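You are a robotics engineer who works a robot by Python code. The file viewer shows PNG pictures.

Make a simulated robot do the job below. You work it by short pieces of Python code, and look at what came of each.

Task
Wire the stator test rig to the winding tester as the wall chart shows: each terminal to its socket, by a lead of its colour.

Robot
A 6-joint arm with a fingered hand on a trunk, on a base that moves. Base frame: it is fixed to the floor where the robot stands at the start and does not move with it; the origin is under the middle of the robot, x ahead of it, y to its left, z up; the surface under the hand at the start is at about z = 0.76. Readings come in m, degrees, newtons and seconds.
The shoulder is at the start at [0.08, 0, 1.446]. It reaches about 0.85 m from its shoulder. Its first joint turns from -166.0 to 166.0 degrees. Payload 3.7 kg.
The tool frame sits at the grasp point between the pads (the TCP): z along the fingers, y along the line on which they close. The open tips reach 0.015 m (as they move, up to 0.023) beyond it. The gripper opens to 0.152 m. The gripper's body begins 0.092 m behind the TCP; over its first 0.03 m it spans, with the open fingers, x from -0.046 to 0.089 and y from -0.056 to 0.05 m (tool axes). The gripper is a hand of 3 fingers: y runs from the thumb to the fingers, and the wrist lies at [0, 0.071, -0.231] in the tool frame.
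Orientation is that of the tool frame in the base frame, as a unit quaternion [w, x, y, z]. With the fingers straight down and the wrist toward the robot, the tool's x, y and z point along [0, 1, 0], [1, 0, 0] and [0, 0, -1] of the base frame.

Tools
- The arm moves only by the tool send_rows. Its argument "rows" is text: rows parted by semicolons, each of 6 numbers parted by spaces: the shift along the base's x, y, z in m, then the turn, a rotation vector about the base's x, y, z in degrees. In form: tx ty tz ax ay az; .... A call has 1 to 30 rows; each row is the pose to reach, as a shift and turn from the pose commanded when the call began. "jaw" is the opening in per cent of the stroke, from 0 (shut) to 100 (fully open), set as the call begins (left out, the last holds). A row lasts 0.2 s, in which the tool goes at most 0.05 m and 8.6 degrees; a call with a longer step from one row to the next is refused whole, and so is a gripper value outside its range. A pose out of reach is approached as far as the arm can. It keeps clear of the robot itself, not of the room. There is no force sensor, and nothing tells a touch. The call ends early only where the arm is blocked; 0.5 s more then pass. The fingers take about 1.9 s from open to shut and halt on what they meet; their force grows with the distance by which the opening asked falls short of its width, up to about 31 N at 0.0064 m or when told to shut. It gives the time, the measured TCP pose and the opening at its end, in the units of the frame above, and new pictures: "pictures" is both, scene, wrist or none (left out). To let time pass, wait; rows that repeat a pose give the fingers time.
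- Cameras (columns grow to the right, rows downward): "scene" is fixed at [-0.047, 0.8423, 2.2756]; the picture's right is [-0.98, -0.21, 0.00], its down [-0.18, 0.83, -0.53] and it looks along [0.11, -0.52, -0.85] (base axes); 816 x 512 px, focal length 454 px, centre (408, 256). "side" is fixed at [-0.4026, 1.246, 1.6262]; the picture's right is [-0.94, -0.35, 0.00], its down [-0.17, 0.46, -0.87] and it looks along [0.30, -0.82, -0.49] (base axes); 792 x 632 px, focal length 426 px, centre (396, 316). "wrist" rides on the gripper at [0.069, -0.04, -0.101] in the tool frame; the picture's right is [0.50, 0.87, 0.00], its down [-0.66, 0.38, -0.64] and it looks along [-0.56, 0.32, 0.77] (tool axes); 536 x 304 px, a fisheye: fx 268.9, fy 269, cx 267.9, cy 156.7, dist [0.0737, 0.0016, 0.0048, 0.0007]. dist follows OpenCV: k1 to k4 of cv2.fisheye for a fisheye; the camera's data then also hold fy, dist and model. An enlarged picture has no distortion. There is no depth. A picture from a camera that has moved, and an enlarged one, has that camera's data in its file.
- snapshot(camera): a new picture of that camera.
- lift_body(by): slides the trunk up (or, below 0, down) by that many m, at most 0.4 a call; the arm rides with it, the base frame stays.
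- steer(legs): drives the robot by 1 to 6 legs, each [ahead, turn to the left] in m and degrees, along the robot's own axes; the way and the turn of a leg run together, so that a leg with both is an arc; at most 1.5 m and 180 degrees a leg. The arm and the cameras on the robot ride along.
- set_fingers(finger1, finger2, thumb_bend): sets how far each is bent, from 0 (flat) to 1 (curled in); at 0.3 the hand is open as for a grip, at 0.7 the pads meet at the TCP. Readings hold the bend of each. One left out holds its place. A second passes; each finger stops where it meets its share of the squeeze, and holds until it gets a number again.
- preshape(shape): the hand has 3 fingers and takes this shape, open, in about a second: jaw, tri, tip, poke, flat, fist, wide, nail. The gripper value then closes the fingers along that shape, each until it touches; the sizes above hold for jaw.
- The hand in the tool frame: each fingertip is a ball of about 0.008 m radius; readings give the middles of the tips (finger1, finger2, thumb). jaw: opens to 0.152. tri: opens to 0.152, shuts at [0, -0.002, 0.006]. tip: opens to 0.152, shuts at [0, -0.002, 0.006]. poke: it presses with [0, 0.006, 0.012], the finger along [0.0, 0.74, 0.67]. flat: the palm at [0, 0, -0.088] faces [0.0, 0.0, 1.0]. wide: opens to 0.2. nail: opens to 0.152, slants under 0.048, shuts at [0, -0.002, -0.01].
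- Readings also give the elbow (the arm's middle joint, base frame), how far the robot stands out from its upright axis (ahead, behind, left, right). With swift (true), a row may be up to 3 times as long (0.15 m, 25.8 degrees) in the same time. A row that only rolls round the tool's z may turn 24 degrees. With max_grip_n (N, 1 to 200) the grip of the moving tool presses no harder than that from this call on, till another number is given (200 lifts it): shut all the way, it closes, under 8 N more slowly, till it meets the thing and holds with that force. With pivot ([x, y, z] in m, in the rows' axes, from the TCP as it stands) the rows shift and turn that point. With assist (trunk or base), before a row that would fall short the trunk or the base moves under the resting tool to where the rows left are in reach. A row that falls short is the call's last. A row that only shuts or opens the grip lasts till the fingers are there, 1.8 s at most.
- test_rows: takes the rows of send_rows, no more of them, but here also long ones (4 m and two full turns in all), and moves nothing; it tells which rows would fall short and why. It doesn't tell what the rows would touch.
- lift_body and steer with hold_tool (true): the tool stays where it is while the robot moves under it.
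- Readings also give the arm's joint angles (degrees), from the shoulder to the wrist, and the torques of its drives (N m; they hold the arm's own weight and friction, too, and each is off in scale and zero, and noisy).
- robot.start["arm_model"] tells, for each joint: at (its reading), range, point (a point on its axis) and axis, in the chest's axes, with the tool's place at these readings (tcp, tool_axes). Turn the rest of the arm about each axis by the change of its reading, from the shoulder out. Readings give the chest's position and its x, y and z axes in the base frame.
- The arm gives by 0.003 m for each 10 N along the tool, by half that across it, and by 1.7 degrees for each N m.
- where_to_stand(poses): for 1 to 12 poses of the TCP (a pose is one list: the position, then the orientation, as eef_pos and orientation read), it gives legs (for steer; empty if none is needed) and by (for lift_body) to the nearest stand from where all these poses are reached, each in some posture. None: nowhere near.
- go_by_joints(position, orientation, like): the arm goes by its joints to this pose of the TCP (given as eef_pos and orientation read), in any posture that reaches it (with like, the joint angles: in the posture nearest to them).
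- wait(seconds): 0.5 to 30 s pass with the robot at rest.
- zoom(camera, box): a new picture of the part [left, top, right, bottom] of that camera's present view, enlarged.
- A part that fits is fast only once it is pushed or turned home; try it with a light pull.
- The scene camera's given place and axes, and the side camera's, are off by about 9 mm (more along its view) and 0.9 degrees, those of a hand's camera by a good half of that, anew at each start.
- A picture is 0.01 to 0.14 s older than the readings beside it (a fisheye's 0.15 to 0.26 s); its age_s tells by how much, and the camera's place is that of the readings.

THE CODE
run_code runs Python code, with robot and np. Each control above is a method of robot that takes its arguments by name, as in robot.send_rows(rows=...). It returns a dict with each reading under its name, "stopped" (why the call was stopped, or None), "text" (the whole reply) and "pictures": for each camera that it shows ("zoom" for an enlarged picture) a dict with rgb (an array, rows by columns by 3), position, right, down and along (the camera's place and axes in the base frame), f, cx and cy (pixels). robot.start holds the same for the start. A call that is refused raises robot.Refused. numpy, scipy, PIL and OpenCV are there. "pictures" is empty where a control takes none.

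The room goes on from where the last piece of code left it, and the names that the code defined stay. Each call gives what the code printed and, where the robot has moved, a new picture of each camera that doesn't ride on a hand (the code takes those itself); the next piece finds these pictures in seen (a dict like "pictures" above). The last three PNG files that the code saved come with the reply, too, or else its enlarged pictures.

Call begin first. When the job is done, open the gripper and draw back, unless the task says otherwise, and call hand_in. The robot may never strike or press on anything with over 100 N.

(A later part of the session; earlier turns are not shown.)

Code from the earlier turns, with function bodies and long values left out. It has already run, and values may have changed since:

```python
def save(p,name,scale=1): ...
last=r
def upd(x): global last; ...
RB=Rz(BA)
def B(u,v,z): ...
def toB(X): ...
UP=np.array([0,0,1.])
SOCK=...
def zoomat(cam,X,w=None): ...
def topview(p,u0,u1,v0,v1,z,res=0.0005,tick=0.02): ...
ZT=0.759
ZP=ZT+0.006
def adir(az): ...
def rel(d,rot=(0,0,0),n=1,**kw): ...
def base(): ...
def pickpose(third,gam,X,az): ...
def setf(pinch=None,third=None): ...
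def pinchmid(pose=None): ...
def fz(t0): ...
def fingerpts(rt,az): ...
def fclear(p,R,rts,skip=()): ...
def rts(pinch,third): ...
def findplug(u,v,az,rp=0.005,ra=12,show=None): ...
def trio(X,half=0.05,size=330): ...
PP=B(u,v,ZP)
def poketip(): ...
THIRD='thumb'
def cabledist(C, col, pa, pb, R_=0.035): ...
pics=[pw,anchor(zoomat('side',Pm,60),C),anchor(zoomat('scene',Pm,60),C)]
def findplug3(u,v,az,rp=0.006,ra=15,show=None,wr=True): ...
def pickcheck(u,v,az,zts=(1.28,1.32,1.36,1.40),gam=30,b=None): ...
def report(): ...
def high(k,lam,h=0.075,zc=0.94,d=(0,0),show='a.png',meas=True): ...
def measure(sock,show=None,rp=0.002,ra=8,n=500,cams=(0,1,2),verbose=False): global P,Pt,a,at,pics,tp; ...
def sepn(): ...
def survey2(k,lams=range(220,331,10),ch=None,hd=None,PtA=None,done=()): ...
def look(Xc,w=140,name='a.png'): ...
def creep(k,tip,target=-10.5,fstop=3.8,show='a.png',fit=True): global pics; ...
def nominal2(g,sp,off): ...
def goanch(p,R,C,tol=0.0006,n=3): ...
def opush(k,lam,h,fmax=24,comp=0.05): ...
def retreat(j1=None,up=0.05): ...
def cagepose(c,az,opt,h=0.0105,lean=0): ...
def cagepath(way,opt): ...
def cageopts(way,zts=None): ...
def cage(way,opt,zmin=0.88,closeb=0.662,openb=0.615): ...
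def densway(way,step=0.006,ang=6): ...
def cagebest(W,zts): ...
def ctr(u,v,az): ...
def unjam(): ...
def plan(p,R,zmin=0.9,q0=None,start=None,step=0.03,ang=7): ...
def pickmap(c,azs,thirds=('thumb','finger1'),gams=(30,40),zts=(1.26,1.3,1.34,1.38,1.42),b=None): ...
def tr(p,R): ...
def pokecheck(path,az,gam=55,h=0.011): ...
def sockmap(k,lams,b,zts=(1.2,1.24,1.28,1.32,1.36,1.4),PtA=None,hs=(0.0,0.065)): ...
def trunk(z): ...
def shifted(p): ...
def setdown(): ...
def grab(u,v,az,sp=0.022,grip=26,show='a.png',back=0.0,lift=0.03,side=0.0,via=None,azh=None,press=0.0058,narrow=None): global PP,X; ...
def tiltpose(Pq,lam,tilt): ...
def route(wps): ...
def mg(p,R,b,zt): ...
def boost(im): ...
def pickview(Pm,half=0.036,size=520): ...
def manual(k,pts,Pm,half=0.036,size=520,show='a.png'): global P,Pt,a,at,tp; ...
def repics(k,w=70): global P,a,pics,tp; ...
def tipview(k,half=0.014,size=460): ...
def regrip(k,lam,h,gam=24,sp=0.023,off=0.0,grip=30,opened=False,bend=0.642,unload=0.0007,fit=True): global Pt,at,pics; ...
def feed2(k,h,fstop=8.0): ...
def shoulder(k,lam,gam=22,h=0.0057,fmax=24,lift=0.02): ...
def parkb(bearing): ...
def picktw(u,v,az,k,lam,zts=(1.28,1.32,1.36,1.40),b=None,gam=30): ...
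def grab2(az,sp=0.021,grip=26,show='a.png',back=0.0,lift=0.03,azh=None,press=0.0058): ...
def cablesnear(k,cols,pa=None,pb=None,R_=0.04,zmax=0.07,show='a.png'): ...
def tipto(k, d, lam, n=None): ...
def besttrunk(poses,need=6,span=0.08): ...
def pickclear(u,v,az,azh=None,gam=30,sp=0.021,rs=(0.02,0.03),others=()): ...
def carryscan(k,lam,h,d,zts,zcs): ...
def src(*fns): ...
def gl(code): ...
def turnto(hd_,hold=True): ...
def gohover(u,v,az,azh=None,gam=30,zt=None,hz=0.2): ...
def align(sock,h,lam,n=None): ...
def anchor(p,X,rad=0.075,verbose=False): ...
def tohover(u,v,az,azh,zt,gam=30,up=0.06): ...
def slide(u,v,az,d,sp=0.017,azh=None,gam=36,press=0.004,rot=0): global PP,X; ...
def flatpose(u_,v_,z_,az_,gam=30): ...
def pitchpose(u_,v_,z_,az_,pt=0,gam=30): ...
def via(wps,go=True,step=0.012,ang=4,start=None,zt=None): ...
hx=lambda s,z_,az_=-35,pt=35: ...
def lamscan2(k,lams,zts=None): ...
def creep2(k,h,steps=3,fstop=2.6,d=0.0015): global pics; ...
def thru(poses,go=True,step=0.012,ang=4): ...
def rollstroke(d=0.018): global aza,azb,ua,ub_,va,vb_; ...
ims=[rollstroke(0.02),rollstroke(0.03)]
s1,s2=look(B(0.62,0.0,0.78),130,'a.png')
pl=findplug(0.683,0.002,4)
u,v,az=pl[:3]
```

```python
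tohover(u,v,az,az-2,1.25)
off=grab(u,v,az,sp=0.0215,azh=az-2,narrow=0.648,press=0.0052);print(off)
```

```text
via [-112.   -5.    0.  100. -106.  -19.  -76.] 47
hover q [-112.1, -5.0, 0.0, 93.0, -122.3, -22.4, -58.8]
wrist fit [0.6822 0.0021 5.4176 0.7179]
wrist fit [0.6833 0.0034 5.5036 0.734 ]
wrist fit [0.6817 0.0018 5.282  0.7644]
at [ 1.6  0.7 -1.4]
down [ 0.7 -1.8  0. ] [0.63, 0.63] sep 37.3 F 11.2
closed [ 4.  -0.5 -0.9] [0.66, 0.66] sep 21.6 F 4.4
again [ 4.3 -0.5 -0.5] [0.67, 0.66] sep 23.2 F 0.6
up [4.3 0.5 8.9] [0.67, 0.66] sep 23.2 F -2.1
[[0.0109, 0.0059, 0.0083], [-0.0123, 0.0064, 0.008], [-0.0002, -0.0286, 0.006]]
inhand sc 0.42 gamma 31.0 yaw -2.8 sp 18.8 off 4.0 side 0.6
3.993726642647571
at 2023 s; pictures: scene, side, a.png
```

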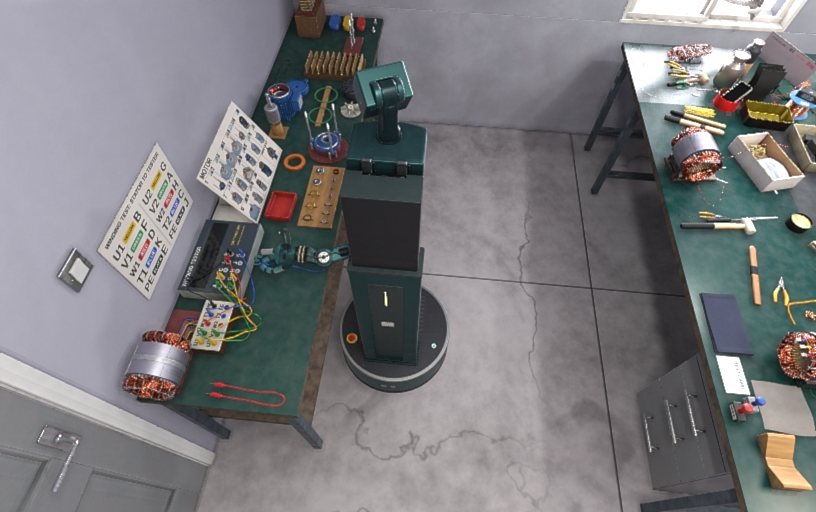

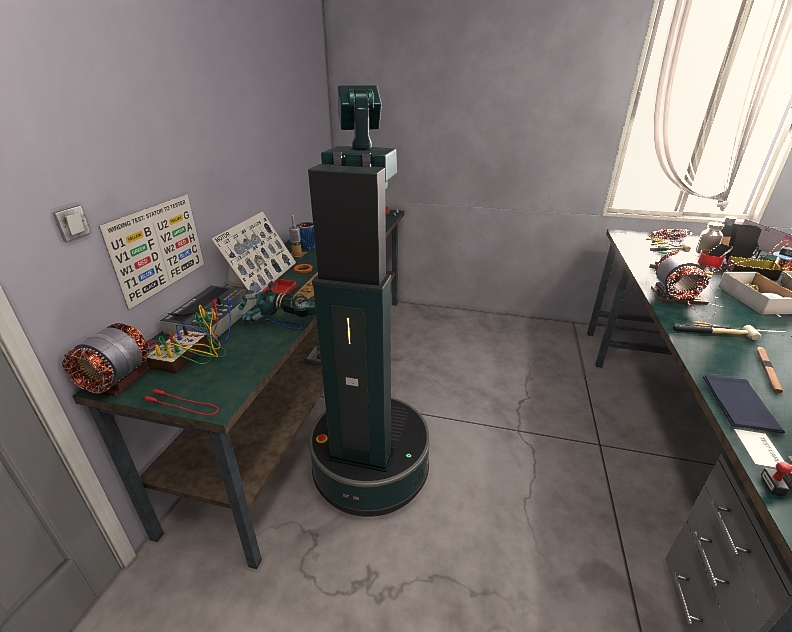

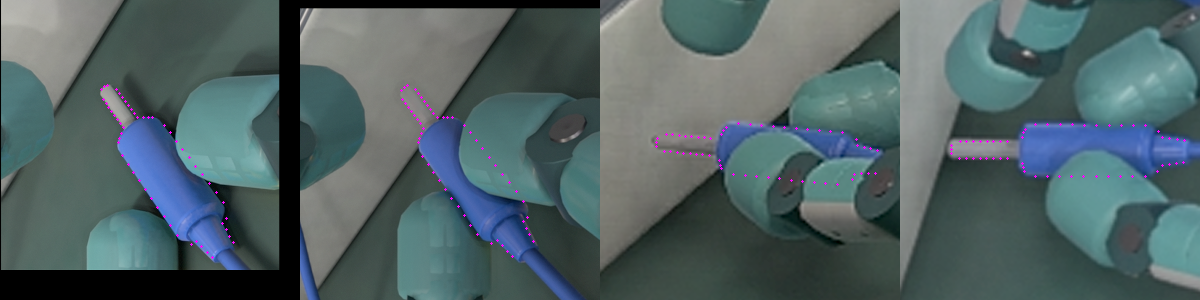

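```python
setf(None,0.64)
rel(B(-0.03,0,0.005),n=3)
upd(robot.lift_body(by=0.105));upd(robot.wait(seconds=0.5))
upd(robot.steer(legs=[[-0.12,0]]));upd(robot.wait(seconds=0.5));print(base(),toB(pinchmid()))
turnto(-80,False)
turnto(-47,True);print(toB(pinchmid()),sepn())
carryscan('T2',245,0.05,(-0.03,0.015),(1.34,1.36,1.38),(0.91,0.925))
look(B(0.64,0.08,0.78),150,'a.png')
```

```text
(np.float64(0.18291193755487217), np.float64(0.08856293299074129), -89.9) [0.6343 0.1214 0.9077]
base [  0.1764   0.0893 -79.9   ] None [-114.7, -9.5, 0.0, 97.9, -118.3, -24.5, -63.1]
base [  0.1815   0.0923 -46.2   ] None [-83.7, -16.9, 0.0, 104.0, -118.5, -26.8, -62.7]
[0.6206 0.2051 0.9068] 22.805701041625532
1.34 [(0.91, np.float64(-4.8), 9), (0.925, np.float64(-7.5), 10)]
1.36 [(0.91, np.float64(-1.0), 10), (0.925, np.float64(-3.9), 10)]
1.38 [(0.91, np.float64(2.8), 10), (0.925, np.float64(-0.1), 11)]
target z 0.8992780842457389
at 2037 s; pictures: scene, side, a.png
```

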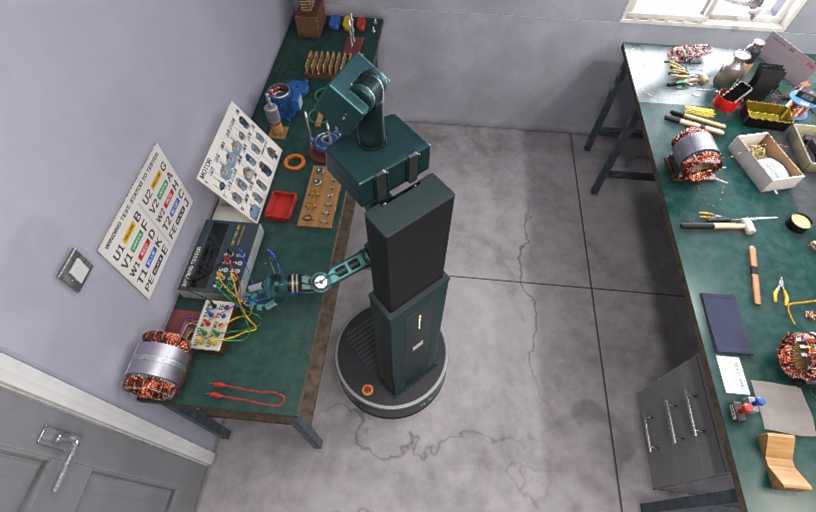

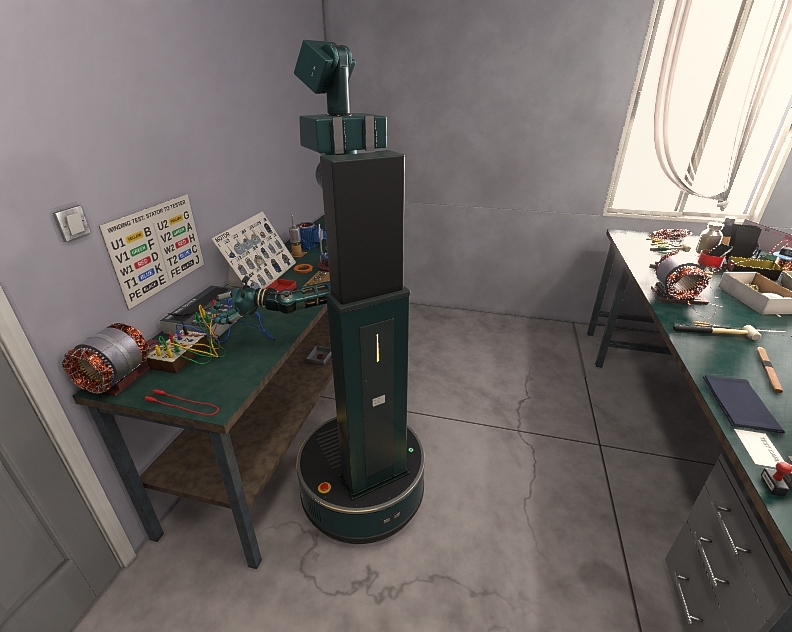

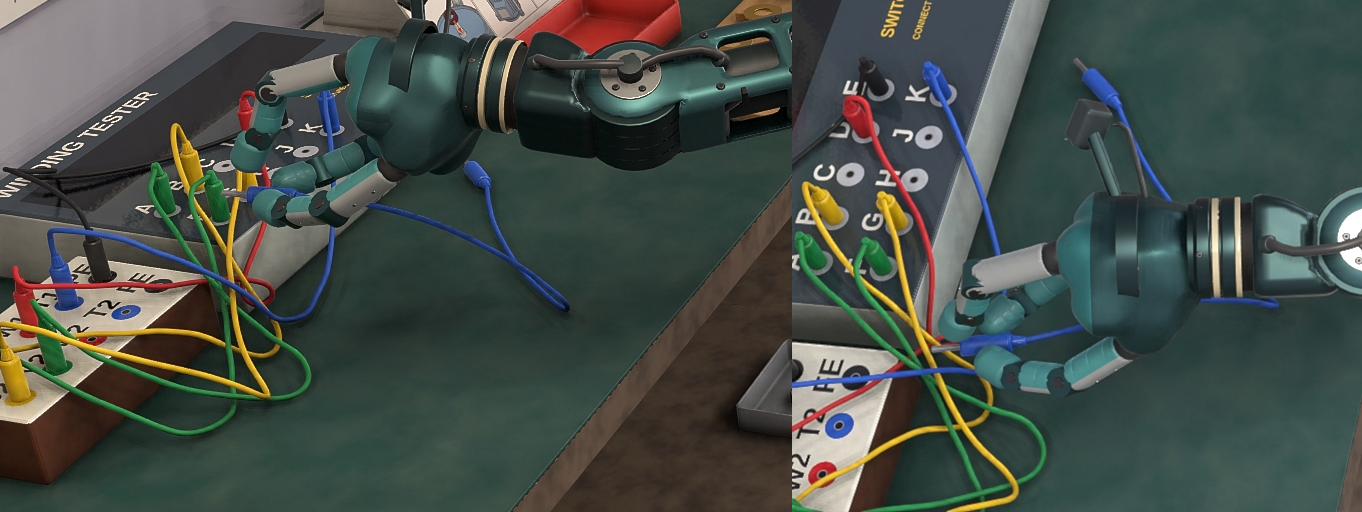

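```python
trunk(1.39)
high('T2',245,h=0.05,zc=0.91,d=(-0.017,0.016))
upd(robot.lift_body(by=-0.036));upd(robot.wait(seconds=0.5))
tip=measure('T2','a.png',rp=0.002,ra=5,n=400);report()
look(SOCK['T2']+UP*0.02,70,'b.png')
```

```text
trunk 1.390 [-83.8, -15.5, 0.0, 95.4, -129.3, -30.8, -50.4]
carry twist 82 {'ok': np.True_, 'margin': np.float64(6.4), 'clear': (0.1294046102402863, 'tester', 0), 'jump': 5, 'q': array([ -63.5,   36. ,    0. ,   61.4,   -5.3, -105.3,  -51. ])}
path clear (57.8, 'T1')
[0.68, 0.67, 0.64] [-63.5, 36.3, 0.0, 60.9, -5.5, -105.3, -50.9]
T2 tip [-17.5  11.   48.8] tilt [-3.1 -8.6] sc 0.47 moved 3.1mm 9.0deg [3, 4, 4] [0.68, 0.67, 0.64]
gamma 39.9 yaw -3.3 sp 19.9 off 5.2 side -0.3
T2 tip [-17.2   9.   13.5] tilt [-2.3 -7.7] sc 0.24 moved 1.9mm 1.3deg [2, 2, 3] [0.71, 0.7, 0.64]
gamma 38.7 yaw -3.7 sp 20.5 off 5.4 side -1.0
at 2055 s; pictures: scene, side, a.png, b.png
```

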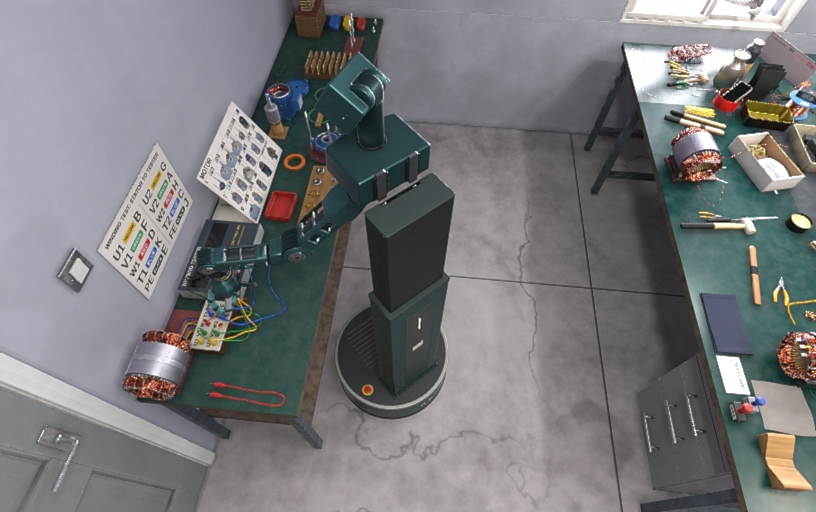

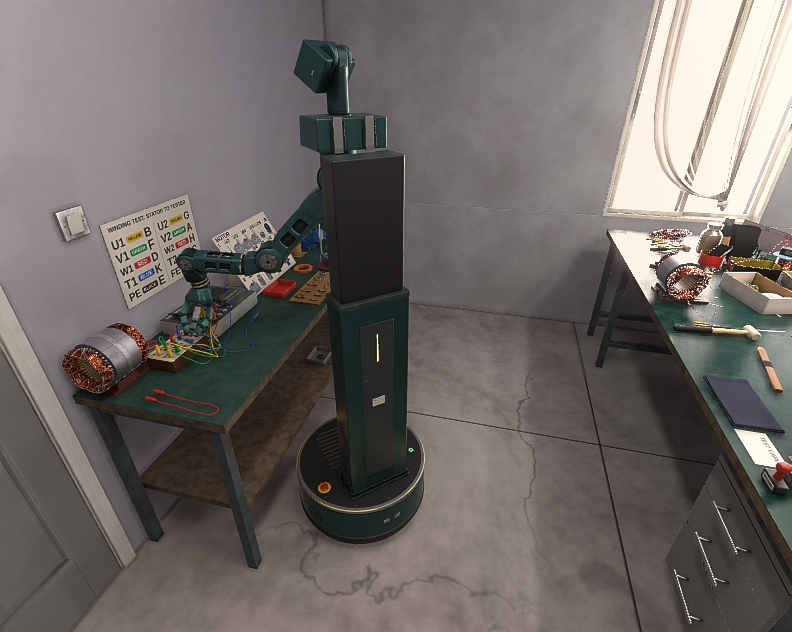

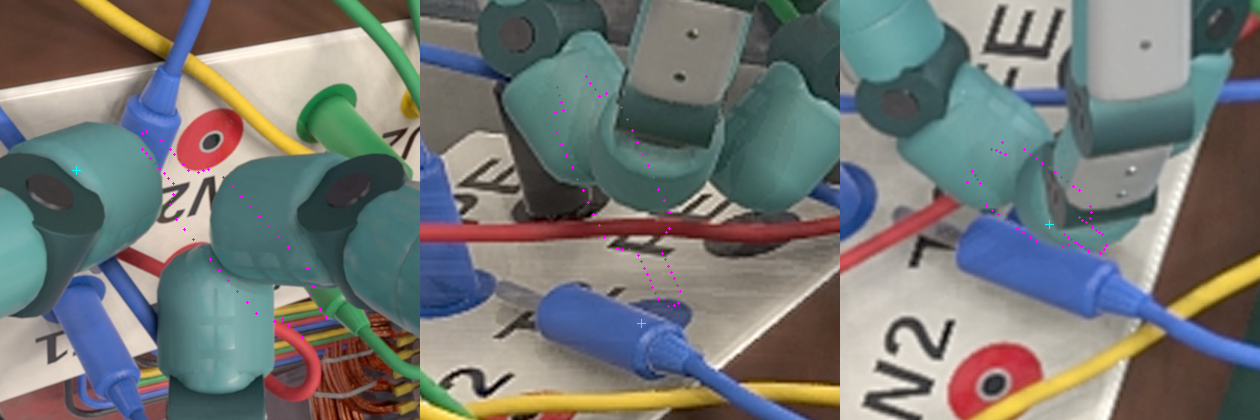

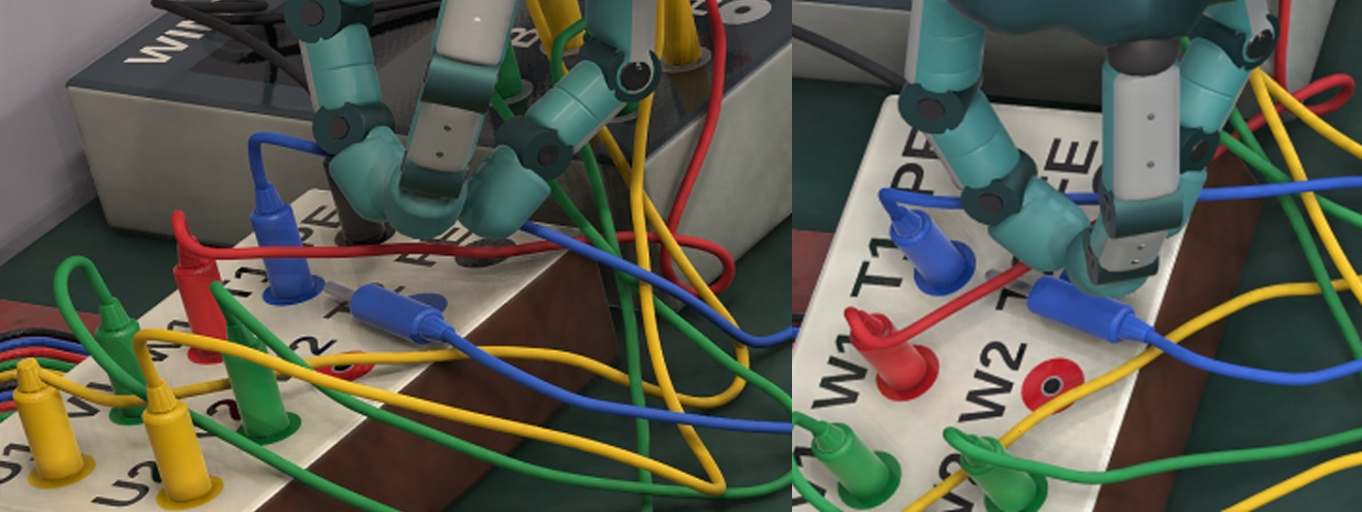

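```python
setf(0.64,0.64)
upd(robot.lift_body(by=0.075));upd(robot.wait(seconds=0.5))
parkb(-20)
SURF=0.809
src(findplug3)
pl=findplug3(0.757,0.238,-10,wr=False,show='a.png');print(pl)
s1,s2=look(B(0.70,0.13,0.79),140,'b.png')
za,zb=zoomat('side',SOCK['T2'],55),zoomat('scene',SOCK['T2'],55)
save(np.hstack([topview(za,0.68,0.81,0.17,0.31,SURF+0.004,res=0.00025,tick=0.01),topview(zb,0.68,0.81,0.17,0.31,SURF+0.004,res=0.00025,tick=0.01)]),'c.png')
```

```text
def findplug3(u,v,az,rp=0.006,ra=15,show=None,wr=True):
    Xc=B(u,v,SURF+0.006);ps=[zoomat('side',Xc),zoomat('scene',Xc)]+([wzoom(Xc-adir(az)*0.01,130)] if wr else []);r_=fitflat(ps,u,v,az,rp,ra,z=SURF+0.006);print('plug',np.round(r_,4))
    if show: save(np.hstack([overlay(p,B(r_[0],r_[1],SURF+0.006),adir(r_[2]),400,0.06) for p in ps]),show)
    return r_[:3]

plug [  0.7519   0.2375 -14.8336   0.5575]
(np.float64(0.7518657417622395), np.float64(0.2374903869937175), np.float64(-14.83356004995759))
at 2061 s; pictures: scene, side, a.png, b.png, c.png
```

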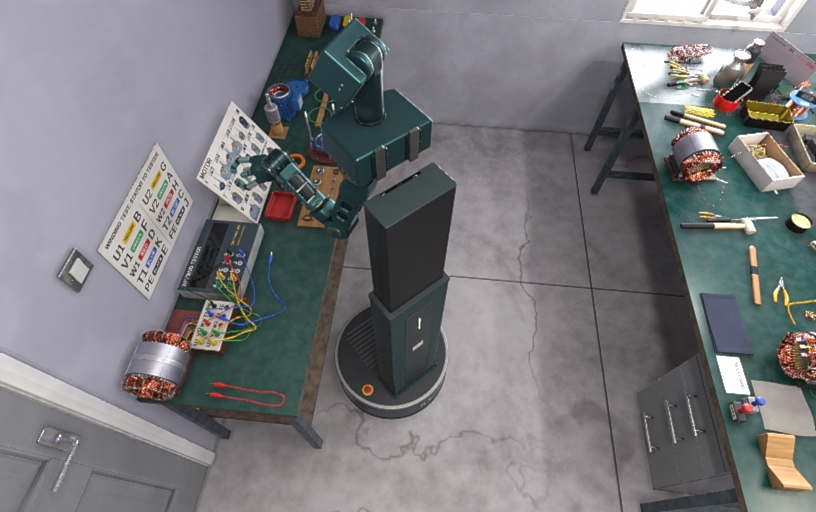

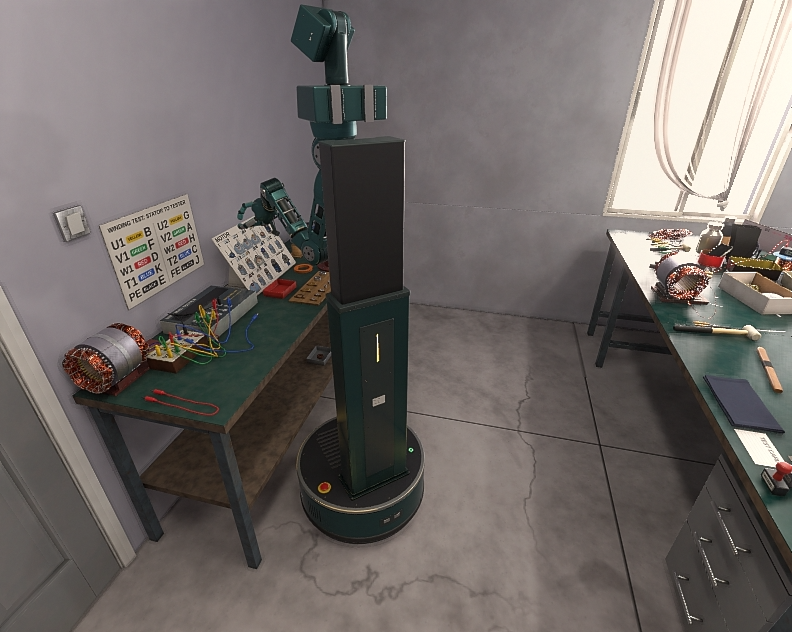

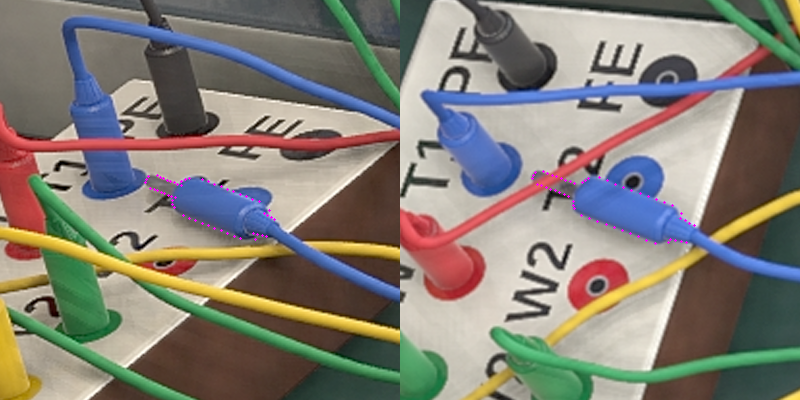

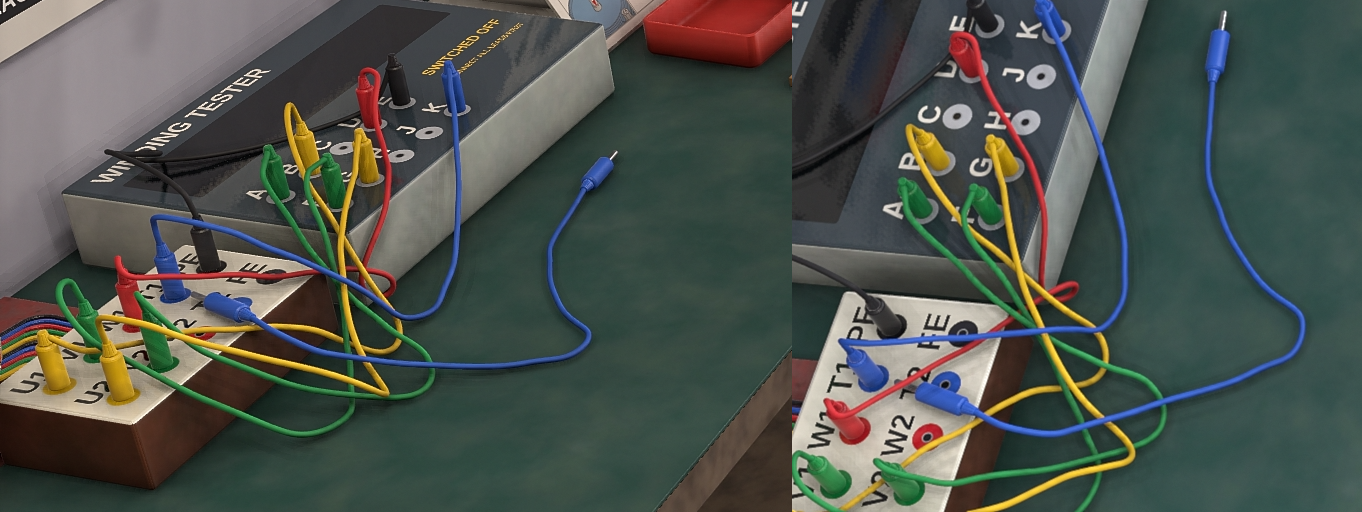

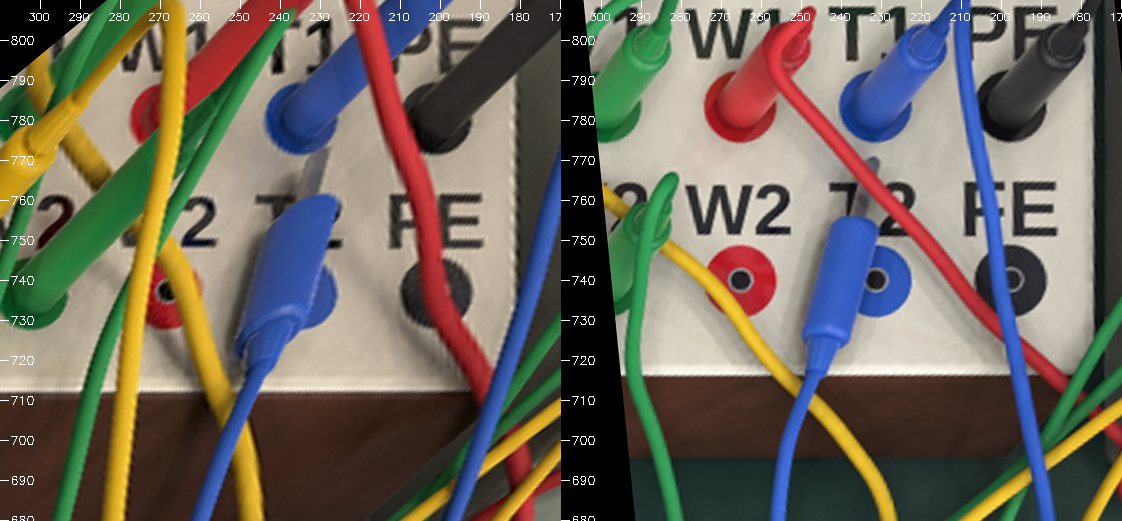

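```python
pa=pl;SURF=ZT
save(topview(s2,0.50,0.78,-0.12,0.3,ZP),'b.png')
pl=findplug(0.655,-0.045,-85,rp=0.012,ra=15,show='a.png');u,v,az=pl[:3]
for hd_ in (-46,-20,0,20):
    print(hd_);pickcheck(u,v,az+5,zts=(1.24,1.28),b=(0.18,0.092,hd_))
```

```text
plug [  0.6605  -0.056  -83.9083   0.6638]
-46
1.24 [[([-69, 23, 0, 51, -97, -104, -76], 11, 0.027)], [([-69, 20, 0, 70, -100, -102, -92], 13, 0.06)]]
1.28 [[([-69, 32, 0, 24, -92, -106, -58], 4, 0.027)], [([-69, 21, 0, 58, -98, -104, -82], 11, 0.06)]]
-20
1.24 [[([-40, 17, 0, 62, -98, -101, -80], 14, 0.027)], [([-40, 14, 0, 79, -101, -99, -94], 16, 0.06)]]
1.28 [[([-40, 21, 0, 45, -95, -102, -67], 13, 0.027)], [([-40, 15, 0, 68, -99, -100, -85], 15, 0.06)]]
0
1.24 [[([-17, 14, 0, 66, -99, -97, -81], 18, 0.027)], [([-17, 12, 0, 82, -100, -95, -95], 20, 0.06)]]
1.28 [[([-17, 18, 0, 50, -97, -99, -69], 16, 0.027)], [([-17, 13, 0, 72, -99, -96, -86], 19, 0.06)]]
20
1.24 [[([8, 13, 0, 66, -100, -93, -80], 22, 0.027)], [([8, 11, 0, 83, -100, -90, -94], 25, 0.06)]]
1.28 [[([8, 17, 0, 51, -99, -95, -69], 20, 0.027)], [([8, 12, 0, 72, -100, -92, -85], 23, 0.06)]]
at 2061 s; pictures: b.png, a.png
```

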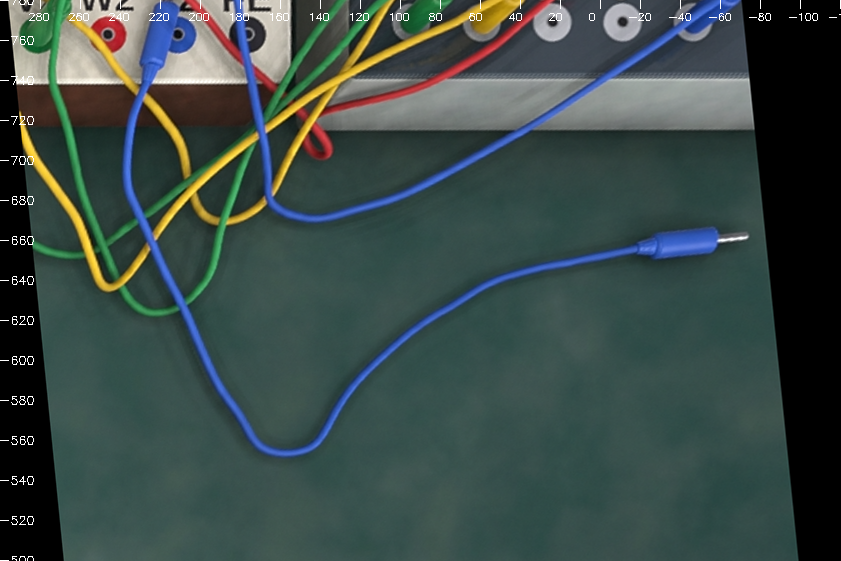

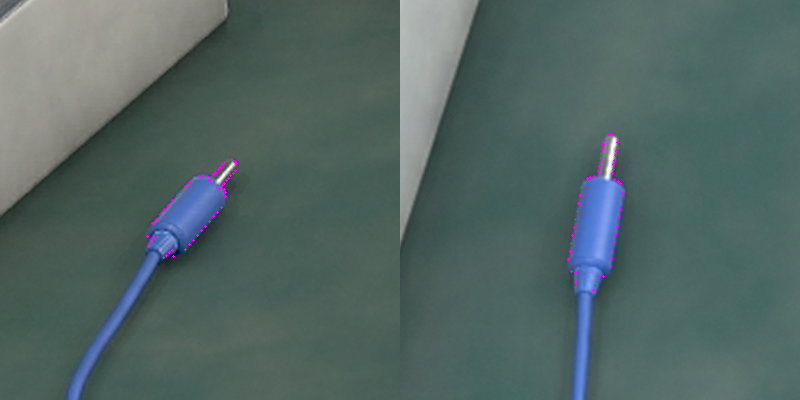

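```python
pb=pl;SURF=0.809;u,v,az=pa
for gam in (36,40,44):
    Xg=B(u,v,SURF+0.0105)-adir(az)*0.020;p,R=pickpose(THIRD,gam,Xg,az)
    print(gam,fclear(p+UP*0.03,R,rts(0.018,0.028)),[fclear(p+UP*0.012,R,rts(0.018,t_)) for t_ in (0.02,0.028)])
    Ps,rr=fingerpts(0.016,150);W=(p+Ps@R.T)@RB;print(np.c_[W[:8]*1000,(W[:8,2]-SURF-rr[:8])*1000].round(0).tolist())
pickcheck(u,v,az,zts=(1.32,1.36,1.40),gam=40)
```

```text
36 (20.5, 'V2') [(11.7, 'rig'), (11.7, 'rig')]
[[736.0, 260.0, 819.0, 0.0], [733.0, 262.0, 821.0, 2.0], [731.0, 264.0, 822.0, 4.0], [728.0, 265.0, 824.0, 5.0], [725.0, 267.0, 825.0, 7.0], [723.0, 269.0, 827.0, 8.0], [720.0, 271.0, 828.0, 10.0], [717.0, 275.0, 829.0, 11.0]]
40 (20.6, 'V2') [(11.8, 'rig'), (11.8, 'rig')]
[[736.0, 260.0, 820.0, 1.0], [733.0, 262.0, 821.0, 2.0], [731.0, 264.0, 823.0, 4.0], [728.0, 265.0, 824.0, 6.0], [726.0, 267.0, 826.0, 7.0], [723.0, 269.0, 828.0, 9.0], [721.0, 271.0, 829.0, 11.0], [717.0, 274.0, 831.0, 12.0]]
44 (20.7, 'V2') [(11.9, 'rig'), (11.9, 'rig')]
[[736.0, 260.0, 820.0, 1.0], [733.0, 262.0, 821.0, 3.0], [731.0, 264.0, 823.0, 4.0], [729.0, 265.0, 825.0, 6.0], [726.0, 267.0, 827.0, 8.0], [724.0, 269.0, 829.0, 10.0], [721.0, 270.0, 831.0, 12.0], [718.0, 274.0, 833.0, 14.0]]
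1.32 [[([-90, 17, 0, 63, -96, -59, -78], 43, 0.067)], [([-90, 15, 0, 79, -87, -58, -95], 57, 0.119)]]
1.36 [[([-90, 21, 0, 47, -103, -61, -65], 27, 0.067)], [([-90, 16, 0, 69, -93, -58, -84], 49, 0.119)]]
1.4 [[], [([-90, 19, 0, 56, -99, -59, -72], 36, 0.119)]]
at 2061 s; pictures: none, as the robot has not moved
```

```python
setf(0.56,0.56);setf(0.646,0.6)
tohover(u,v,az,az,1.35,gam=36,up=0.07)
save(trio(PP,0.06,430),'a.png')
```

```text
via [-91.  15.   0.  81. -91. -59. -95.] 56
hover q [-91.6, 17.8, 0.0, 57.7, -102.8, -62.2, -71.3]
at 2071 s; pictures: scene, side, a.png
```

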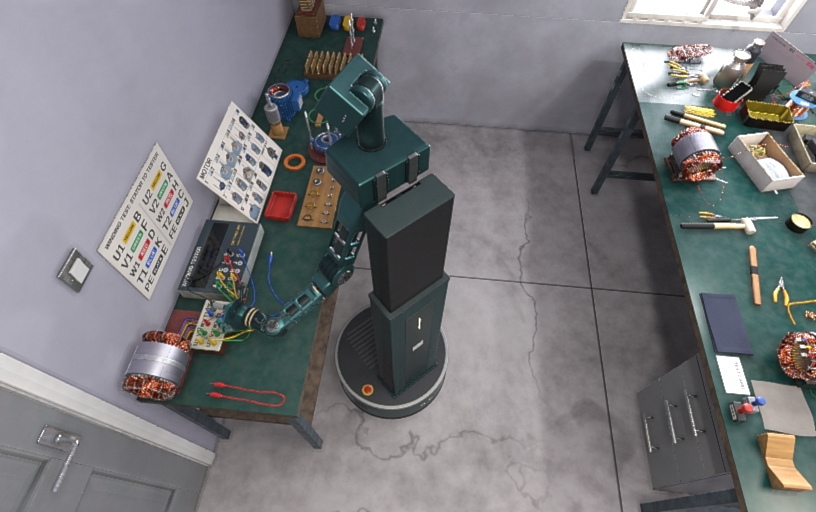

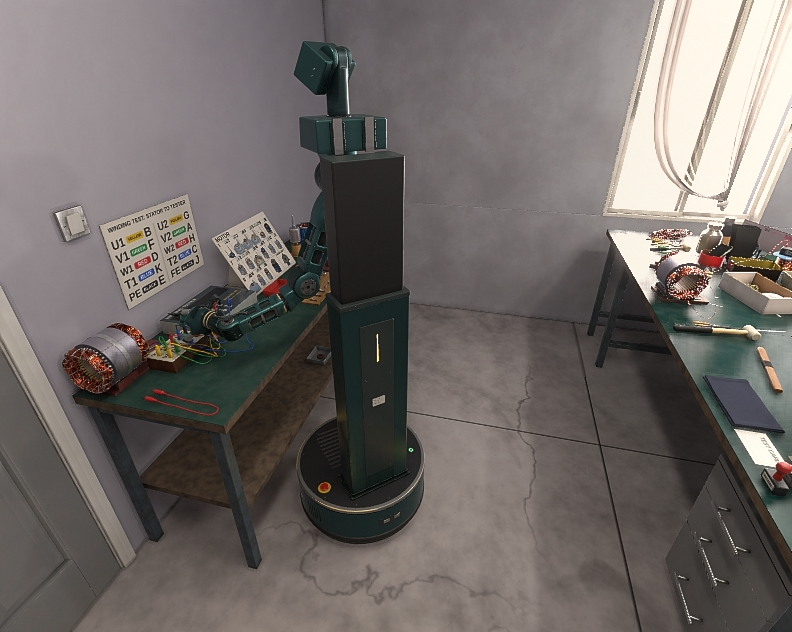

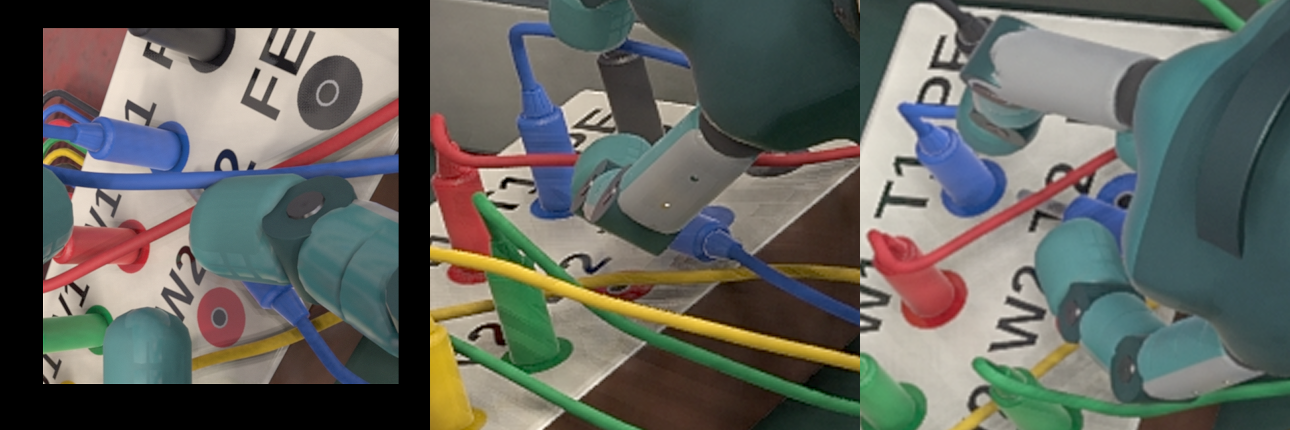

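```python
off=grab(u,v,az,sp=0.0205,azh=az,narrow=0.648,press=0.005,back=0.012,lift=0.02);print(off)
```

```text
wrist fit [  0.7515   0.2376 -15.0092   0.5078]
wrist fit [  0.752    0.2381 -15.163    0.5617]
wrist fit [  0.7505   0.2371 -15.0052   0.4933]
at [ 1.1 -0.3 -1.1]
down [ 1.6  1.7 -1.2] [0.64, 0.64] sep 35.3 F 9.8
closed [ 4.4 -0.2 -0.1] [0.66, 0.67] sep 22.7 F 6.2
again [ 3.8  1.6 -0.4] [0.67, 0.66] sep 21.9 F 3.0
up [-6.7  4.5 10. ] [0.68, 0.66] sep 22.7 F -1.5
[[0.0105, 0.0054, 0.0063], [-0.012, 0.0068, 0.0091], [0.0002, -0.0269, 0.0071]]
inhand sc 0.44 gamma 37.6 yaw 3.3 sp 19.2 off 4.3 side 0.5
4.283155586071764
at 2087 s; pictures: scene, side, a.png
```

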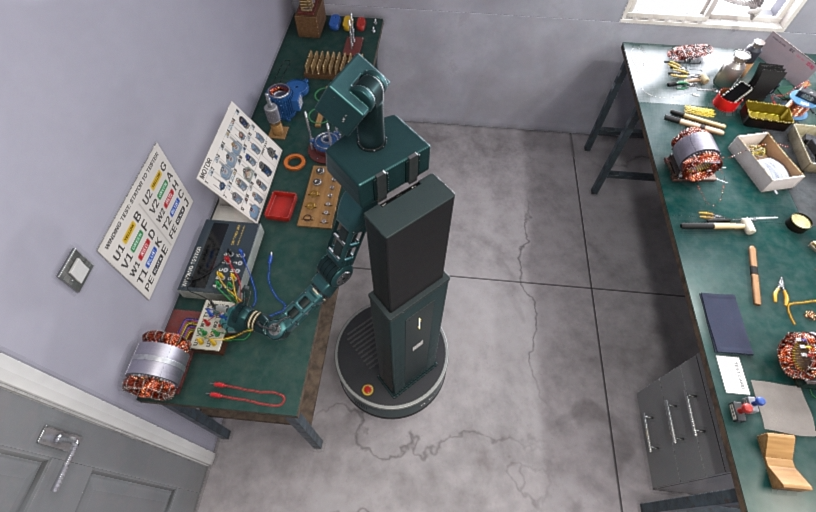

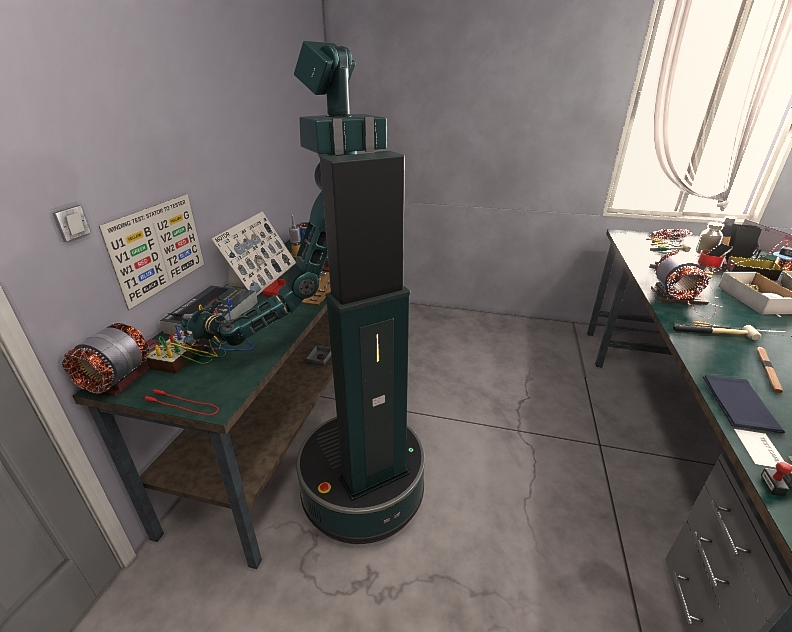

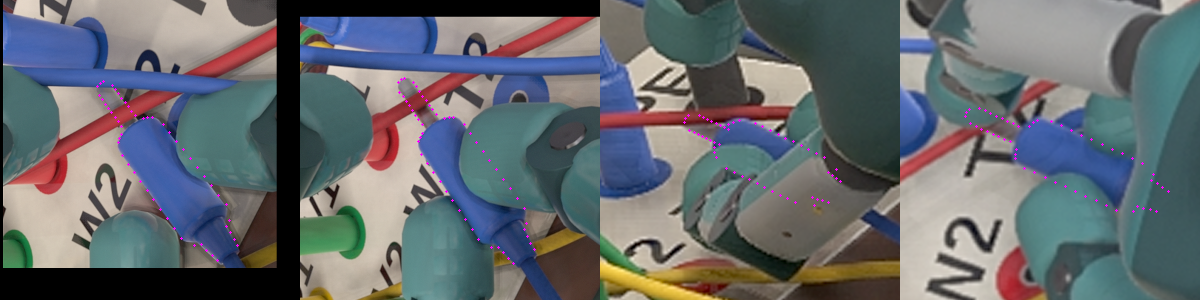

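```python
SURF=ZT
rel(-adir(az)*0.025+UP*0.004,n=4);rel(B(-0.02,0.0,0.045),n=4);setf(None,0.64);print(sepn(),last['bend'],toB(pinchmid()))
cablesnear('T2',['red','yellow','blue'],show='b.png')
lamscan2('T2',range(235,291,10),[1.33,1.35,1.37])
for lam in (250,265,280): carryscan('T2',lam,0.04,(-0.016,0.012),(1.35,1.37),(0.895,0.905))
```

```text
22.20472922600048 [0.68, 0.66, 0.64] [0.6793 0.2534 0.8852]
T2 red nearest [ 1. -1. 22.] n 1220
T2 yellow nearest [-18.  34.   4.] n 186
T2 blue nearest [ 1. -2. 42.] n 8019
235 (6.0, 'rig') (5.5, 'rig') [[12, 9], [17, 13], [21, 18]]
245 (6.0, 'rig') (5.5, 'rig') [[15, 12], [19, 16], [23, 20]]
255 (6.0, 'rig') (5.5, 'rig') [[17, 14], [22, 18], [26, 23]]
265 (6.0, 'rig') (5.5, 'rig') [[21, 18], [25, 22], [30, 27]]
275 (6.0, 'rig') (5.5, 'rig') [[25, 21], [28, 26], [20, 26]]
285 (6.0, 'rig') (5.5, 'rig') [[24, 26], [16, 22], [2, 14]]
1.35 [(0.895, np.float64(7.2), 3), (0.905, np.float64(5.3), 3)]
1.37 [(0.895, np.float64(11.2), 3), (0.905, np.float64(9.2), 4)]
target z 0.8881897241196062
1.35 [(0.895, np.float64(11.3), 4), (0.905, np.float64(9.4), 4)]
1.37 [(0.895, np.float64(15.3), 4), (0.905, np.float64(13.3), 4)]
target z 0.8881897241196062
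1.35 [(0.895, np.float64(16.3), 4), (0.905, np.float64(14.3), 5)]
1.37 [(0.895, np.float64(20.3), 4), (0.905, np.float64(18.3), 5)]
target z 0.8881897241196062
at 2090 s; pictures: scene, side, b.png
```

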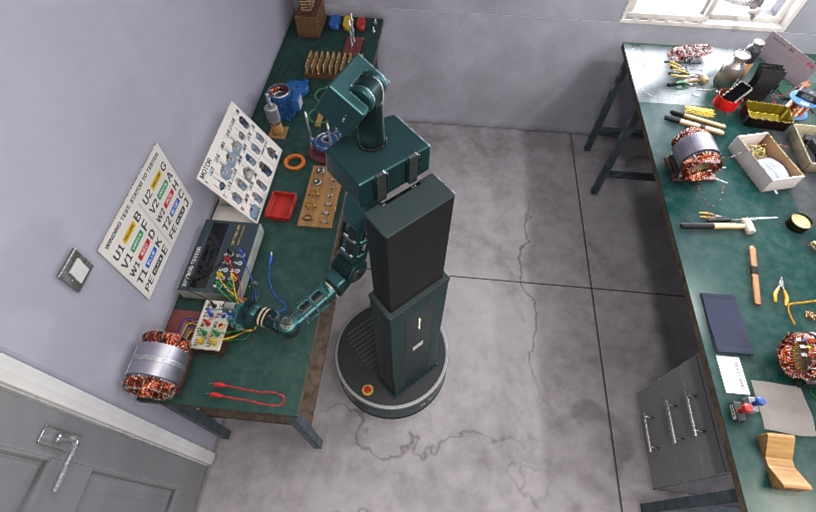

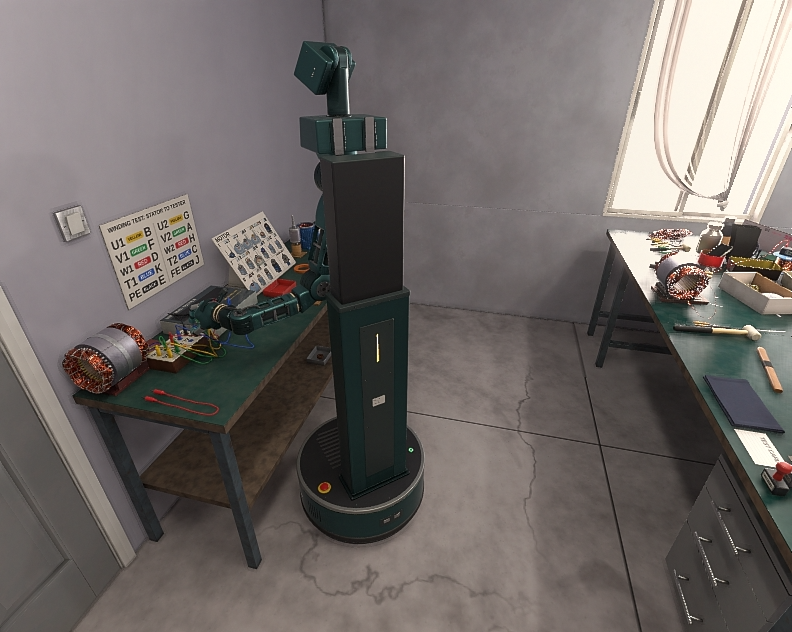

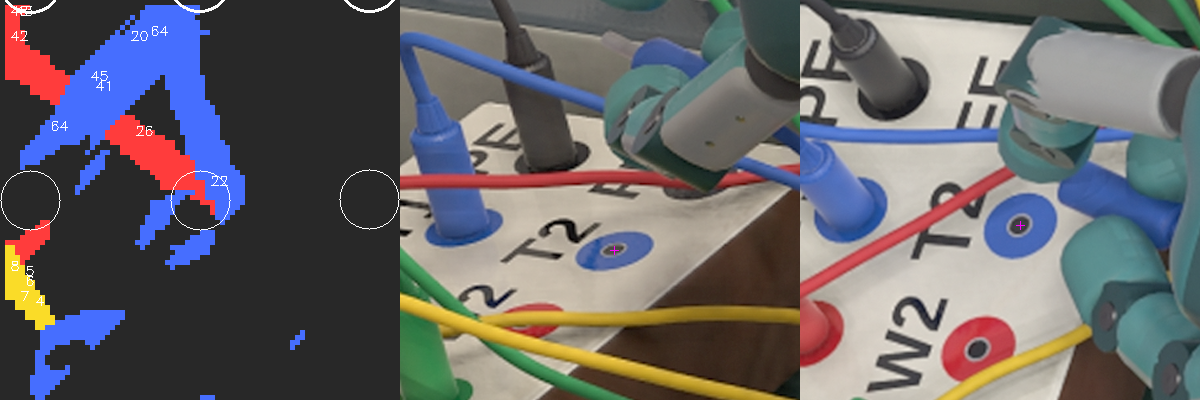

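```python
high('T2',275,h=0.035,zc=0.895,d=(-0.014,0.014));print(sepn())
```

```text
carry twist 47 {'ok': np.True_, 'margin': np.float64(14.7), 'clear': (0.10344044129343352, 'tester', 0), 'jump': 4, 'q': array([-59.6,  37.1,   0. ,  62. ,  -3. , -96.2, -79.7])}
path clear (40.0, 'F')
[0.69, 0.66, 0.64] [-59.7, 36.8, 0.0, 63.1, -3.4, -97.1, -79.8]
T2 tip [-12.3  11.2  35.2] tilt [ 0.1 -2.6] sc 0.49 moved 1.5mm 2.2deg [2, 2, 5] [0.69, 0.66, 0.64]
gamma 39.9 yaw 3.3 sp 19.9 off 4.9 side 0.8
22.040417418914732
at 2098 s; pictures: scene, side, a.png
```

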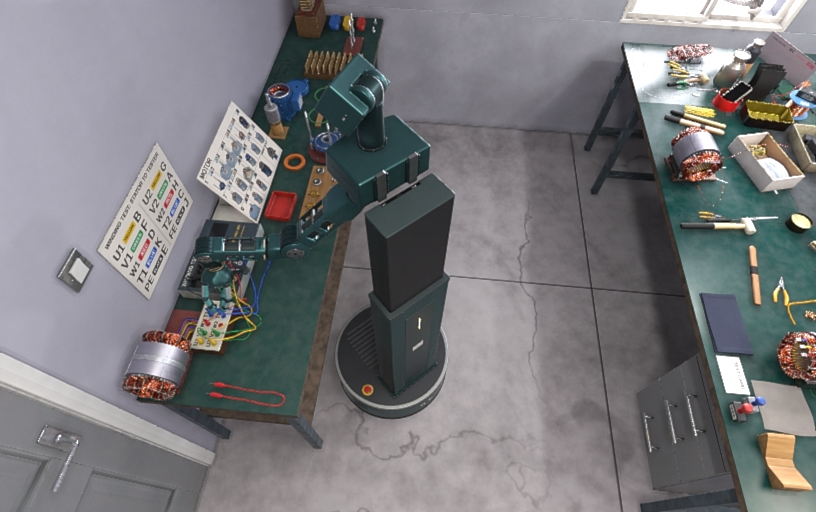

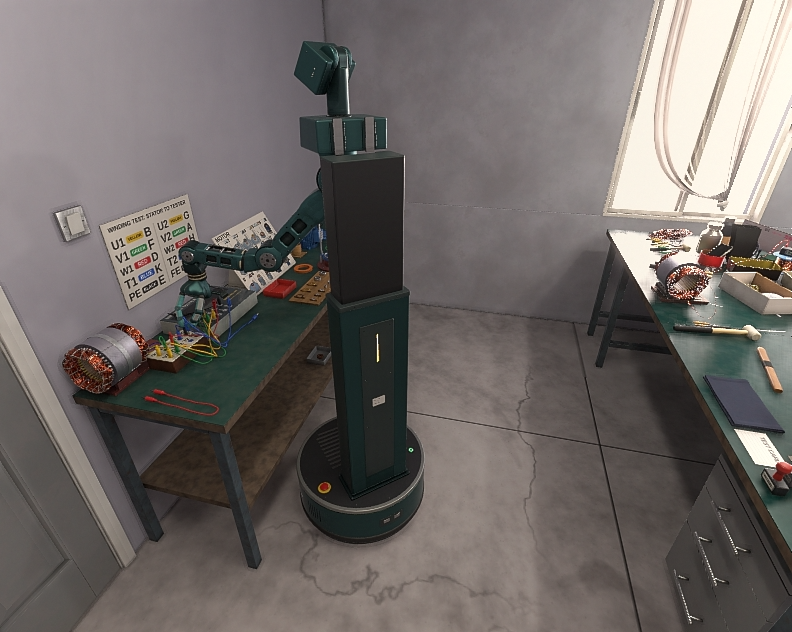

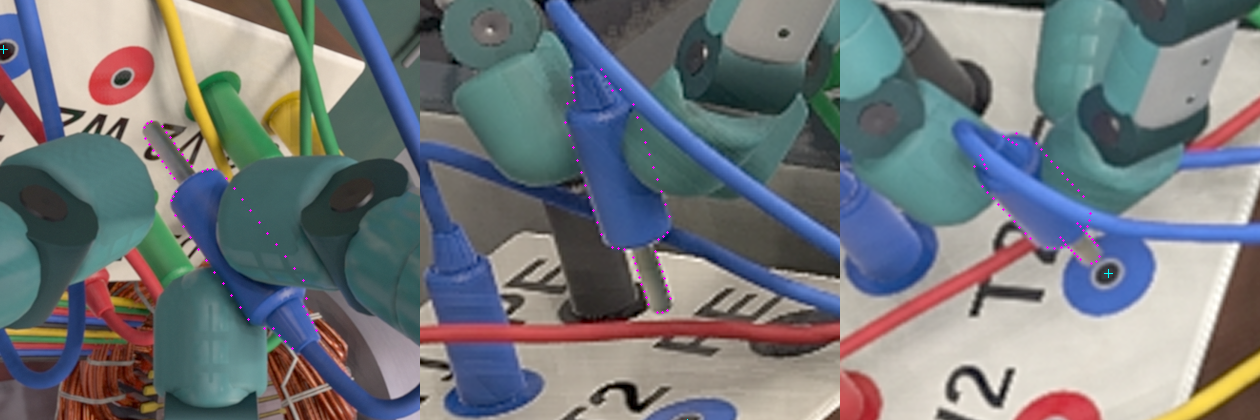

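```python
tipto('T2',(-12,12,4),275);print(sepn(),last['bend'])
tipto('T2',(5,-8,3.5),275);print(sepn(),last['bend'])
tipto('T2',(0,0,4),275)
tip=measure('T2','a.png',rp=0.002,ra=6,n=400);report()
cabledist(SOCK['T2'],'red',pics[0],pics[1]);look(SOCK['T2']+UP*0.02,60,'b.png')
```

```text
tipto (-12, 12, 4) (14.1, 'rig')
22.040417418914732 [0.69, 0.66, 0.64]
tipto (5, -8, 3.5) (4.5, 'F')
22.040417418914732 [0.69, 0.66, 0.64]
tipto (0, 0, 4) (5.5, 'F')
T2 tip [ 0.  -0.2  4.2] tilt [-0.7  0.2] sc 0.43 moved 1.2mm 0.6deg [1, 2, 4] [0.69, 0.66, 0.64]
gamma 39.8 yaw 3.9 sp 20.8 off 5.6 side 1.1
max 1.24 nearest [10.  1. 20.]
-0.02 [ -5. -20.  11.] [0.8 0.  0. ]
0 [14.1  0.  20.1] [13.8  0.   2.4]
0.01 [23.2 10.  23.2] [3.2 0.  0.9]
at 2104 s; pictures: scene, side, a.png, b.png
```

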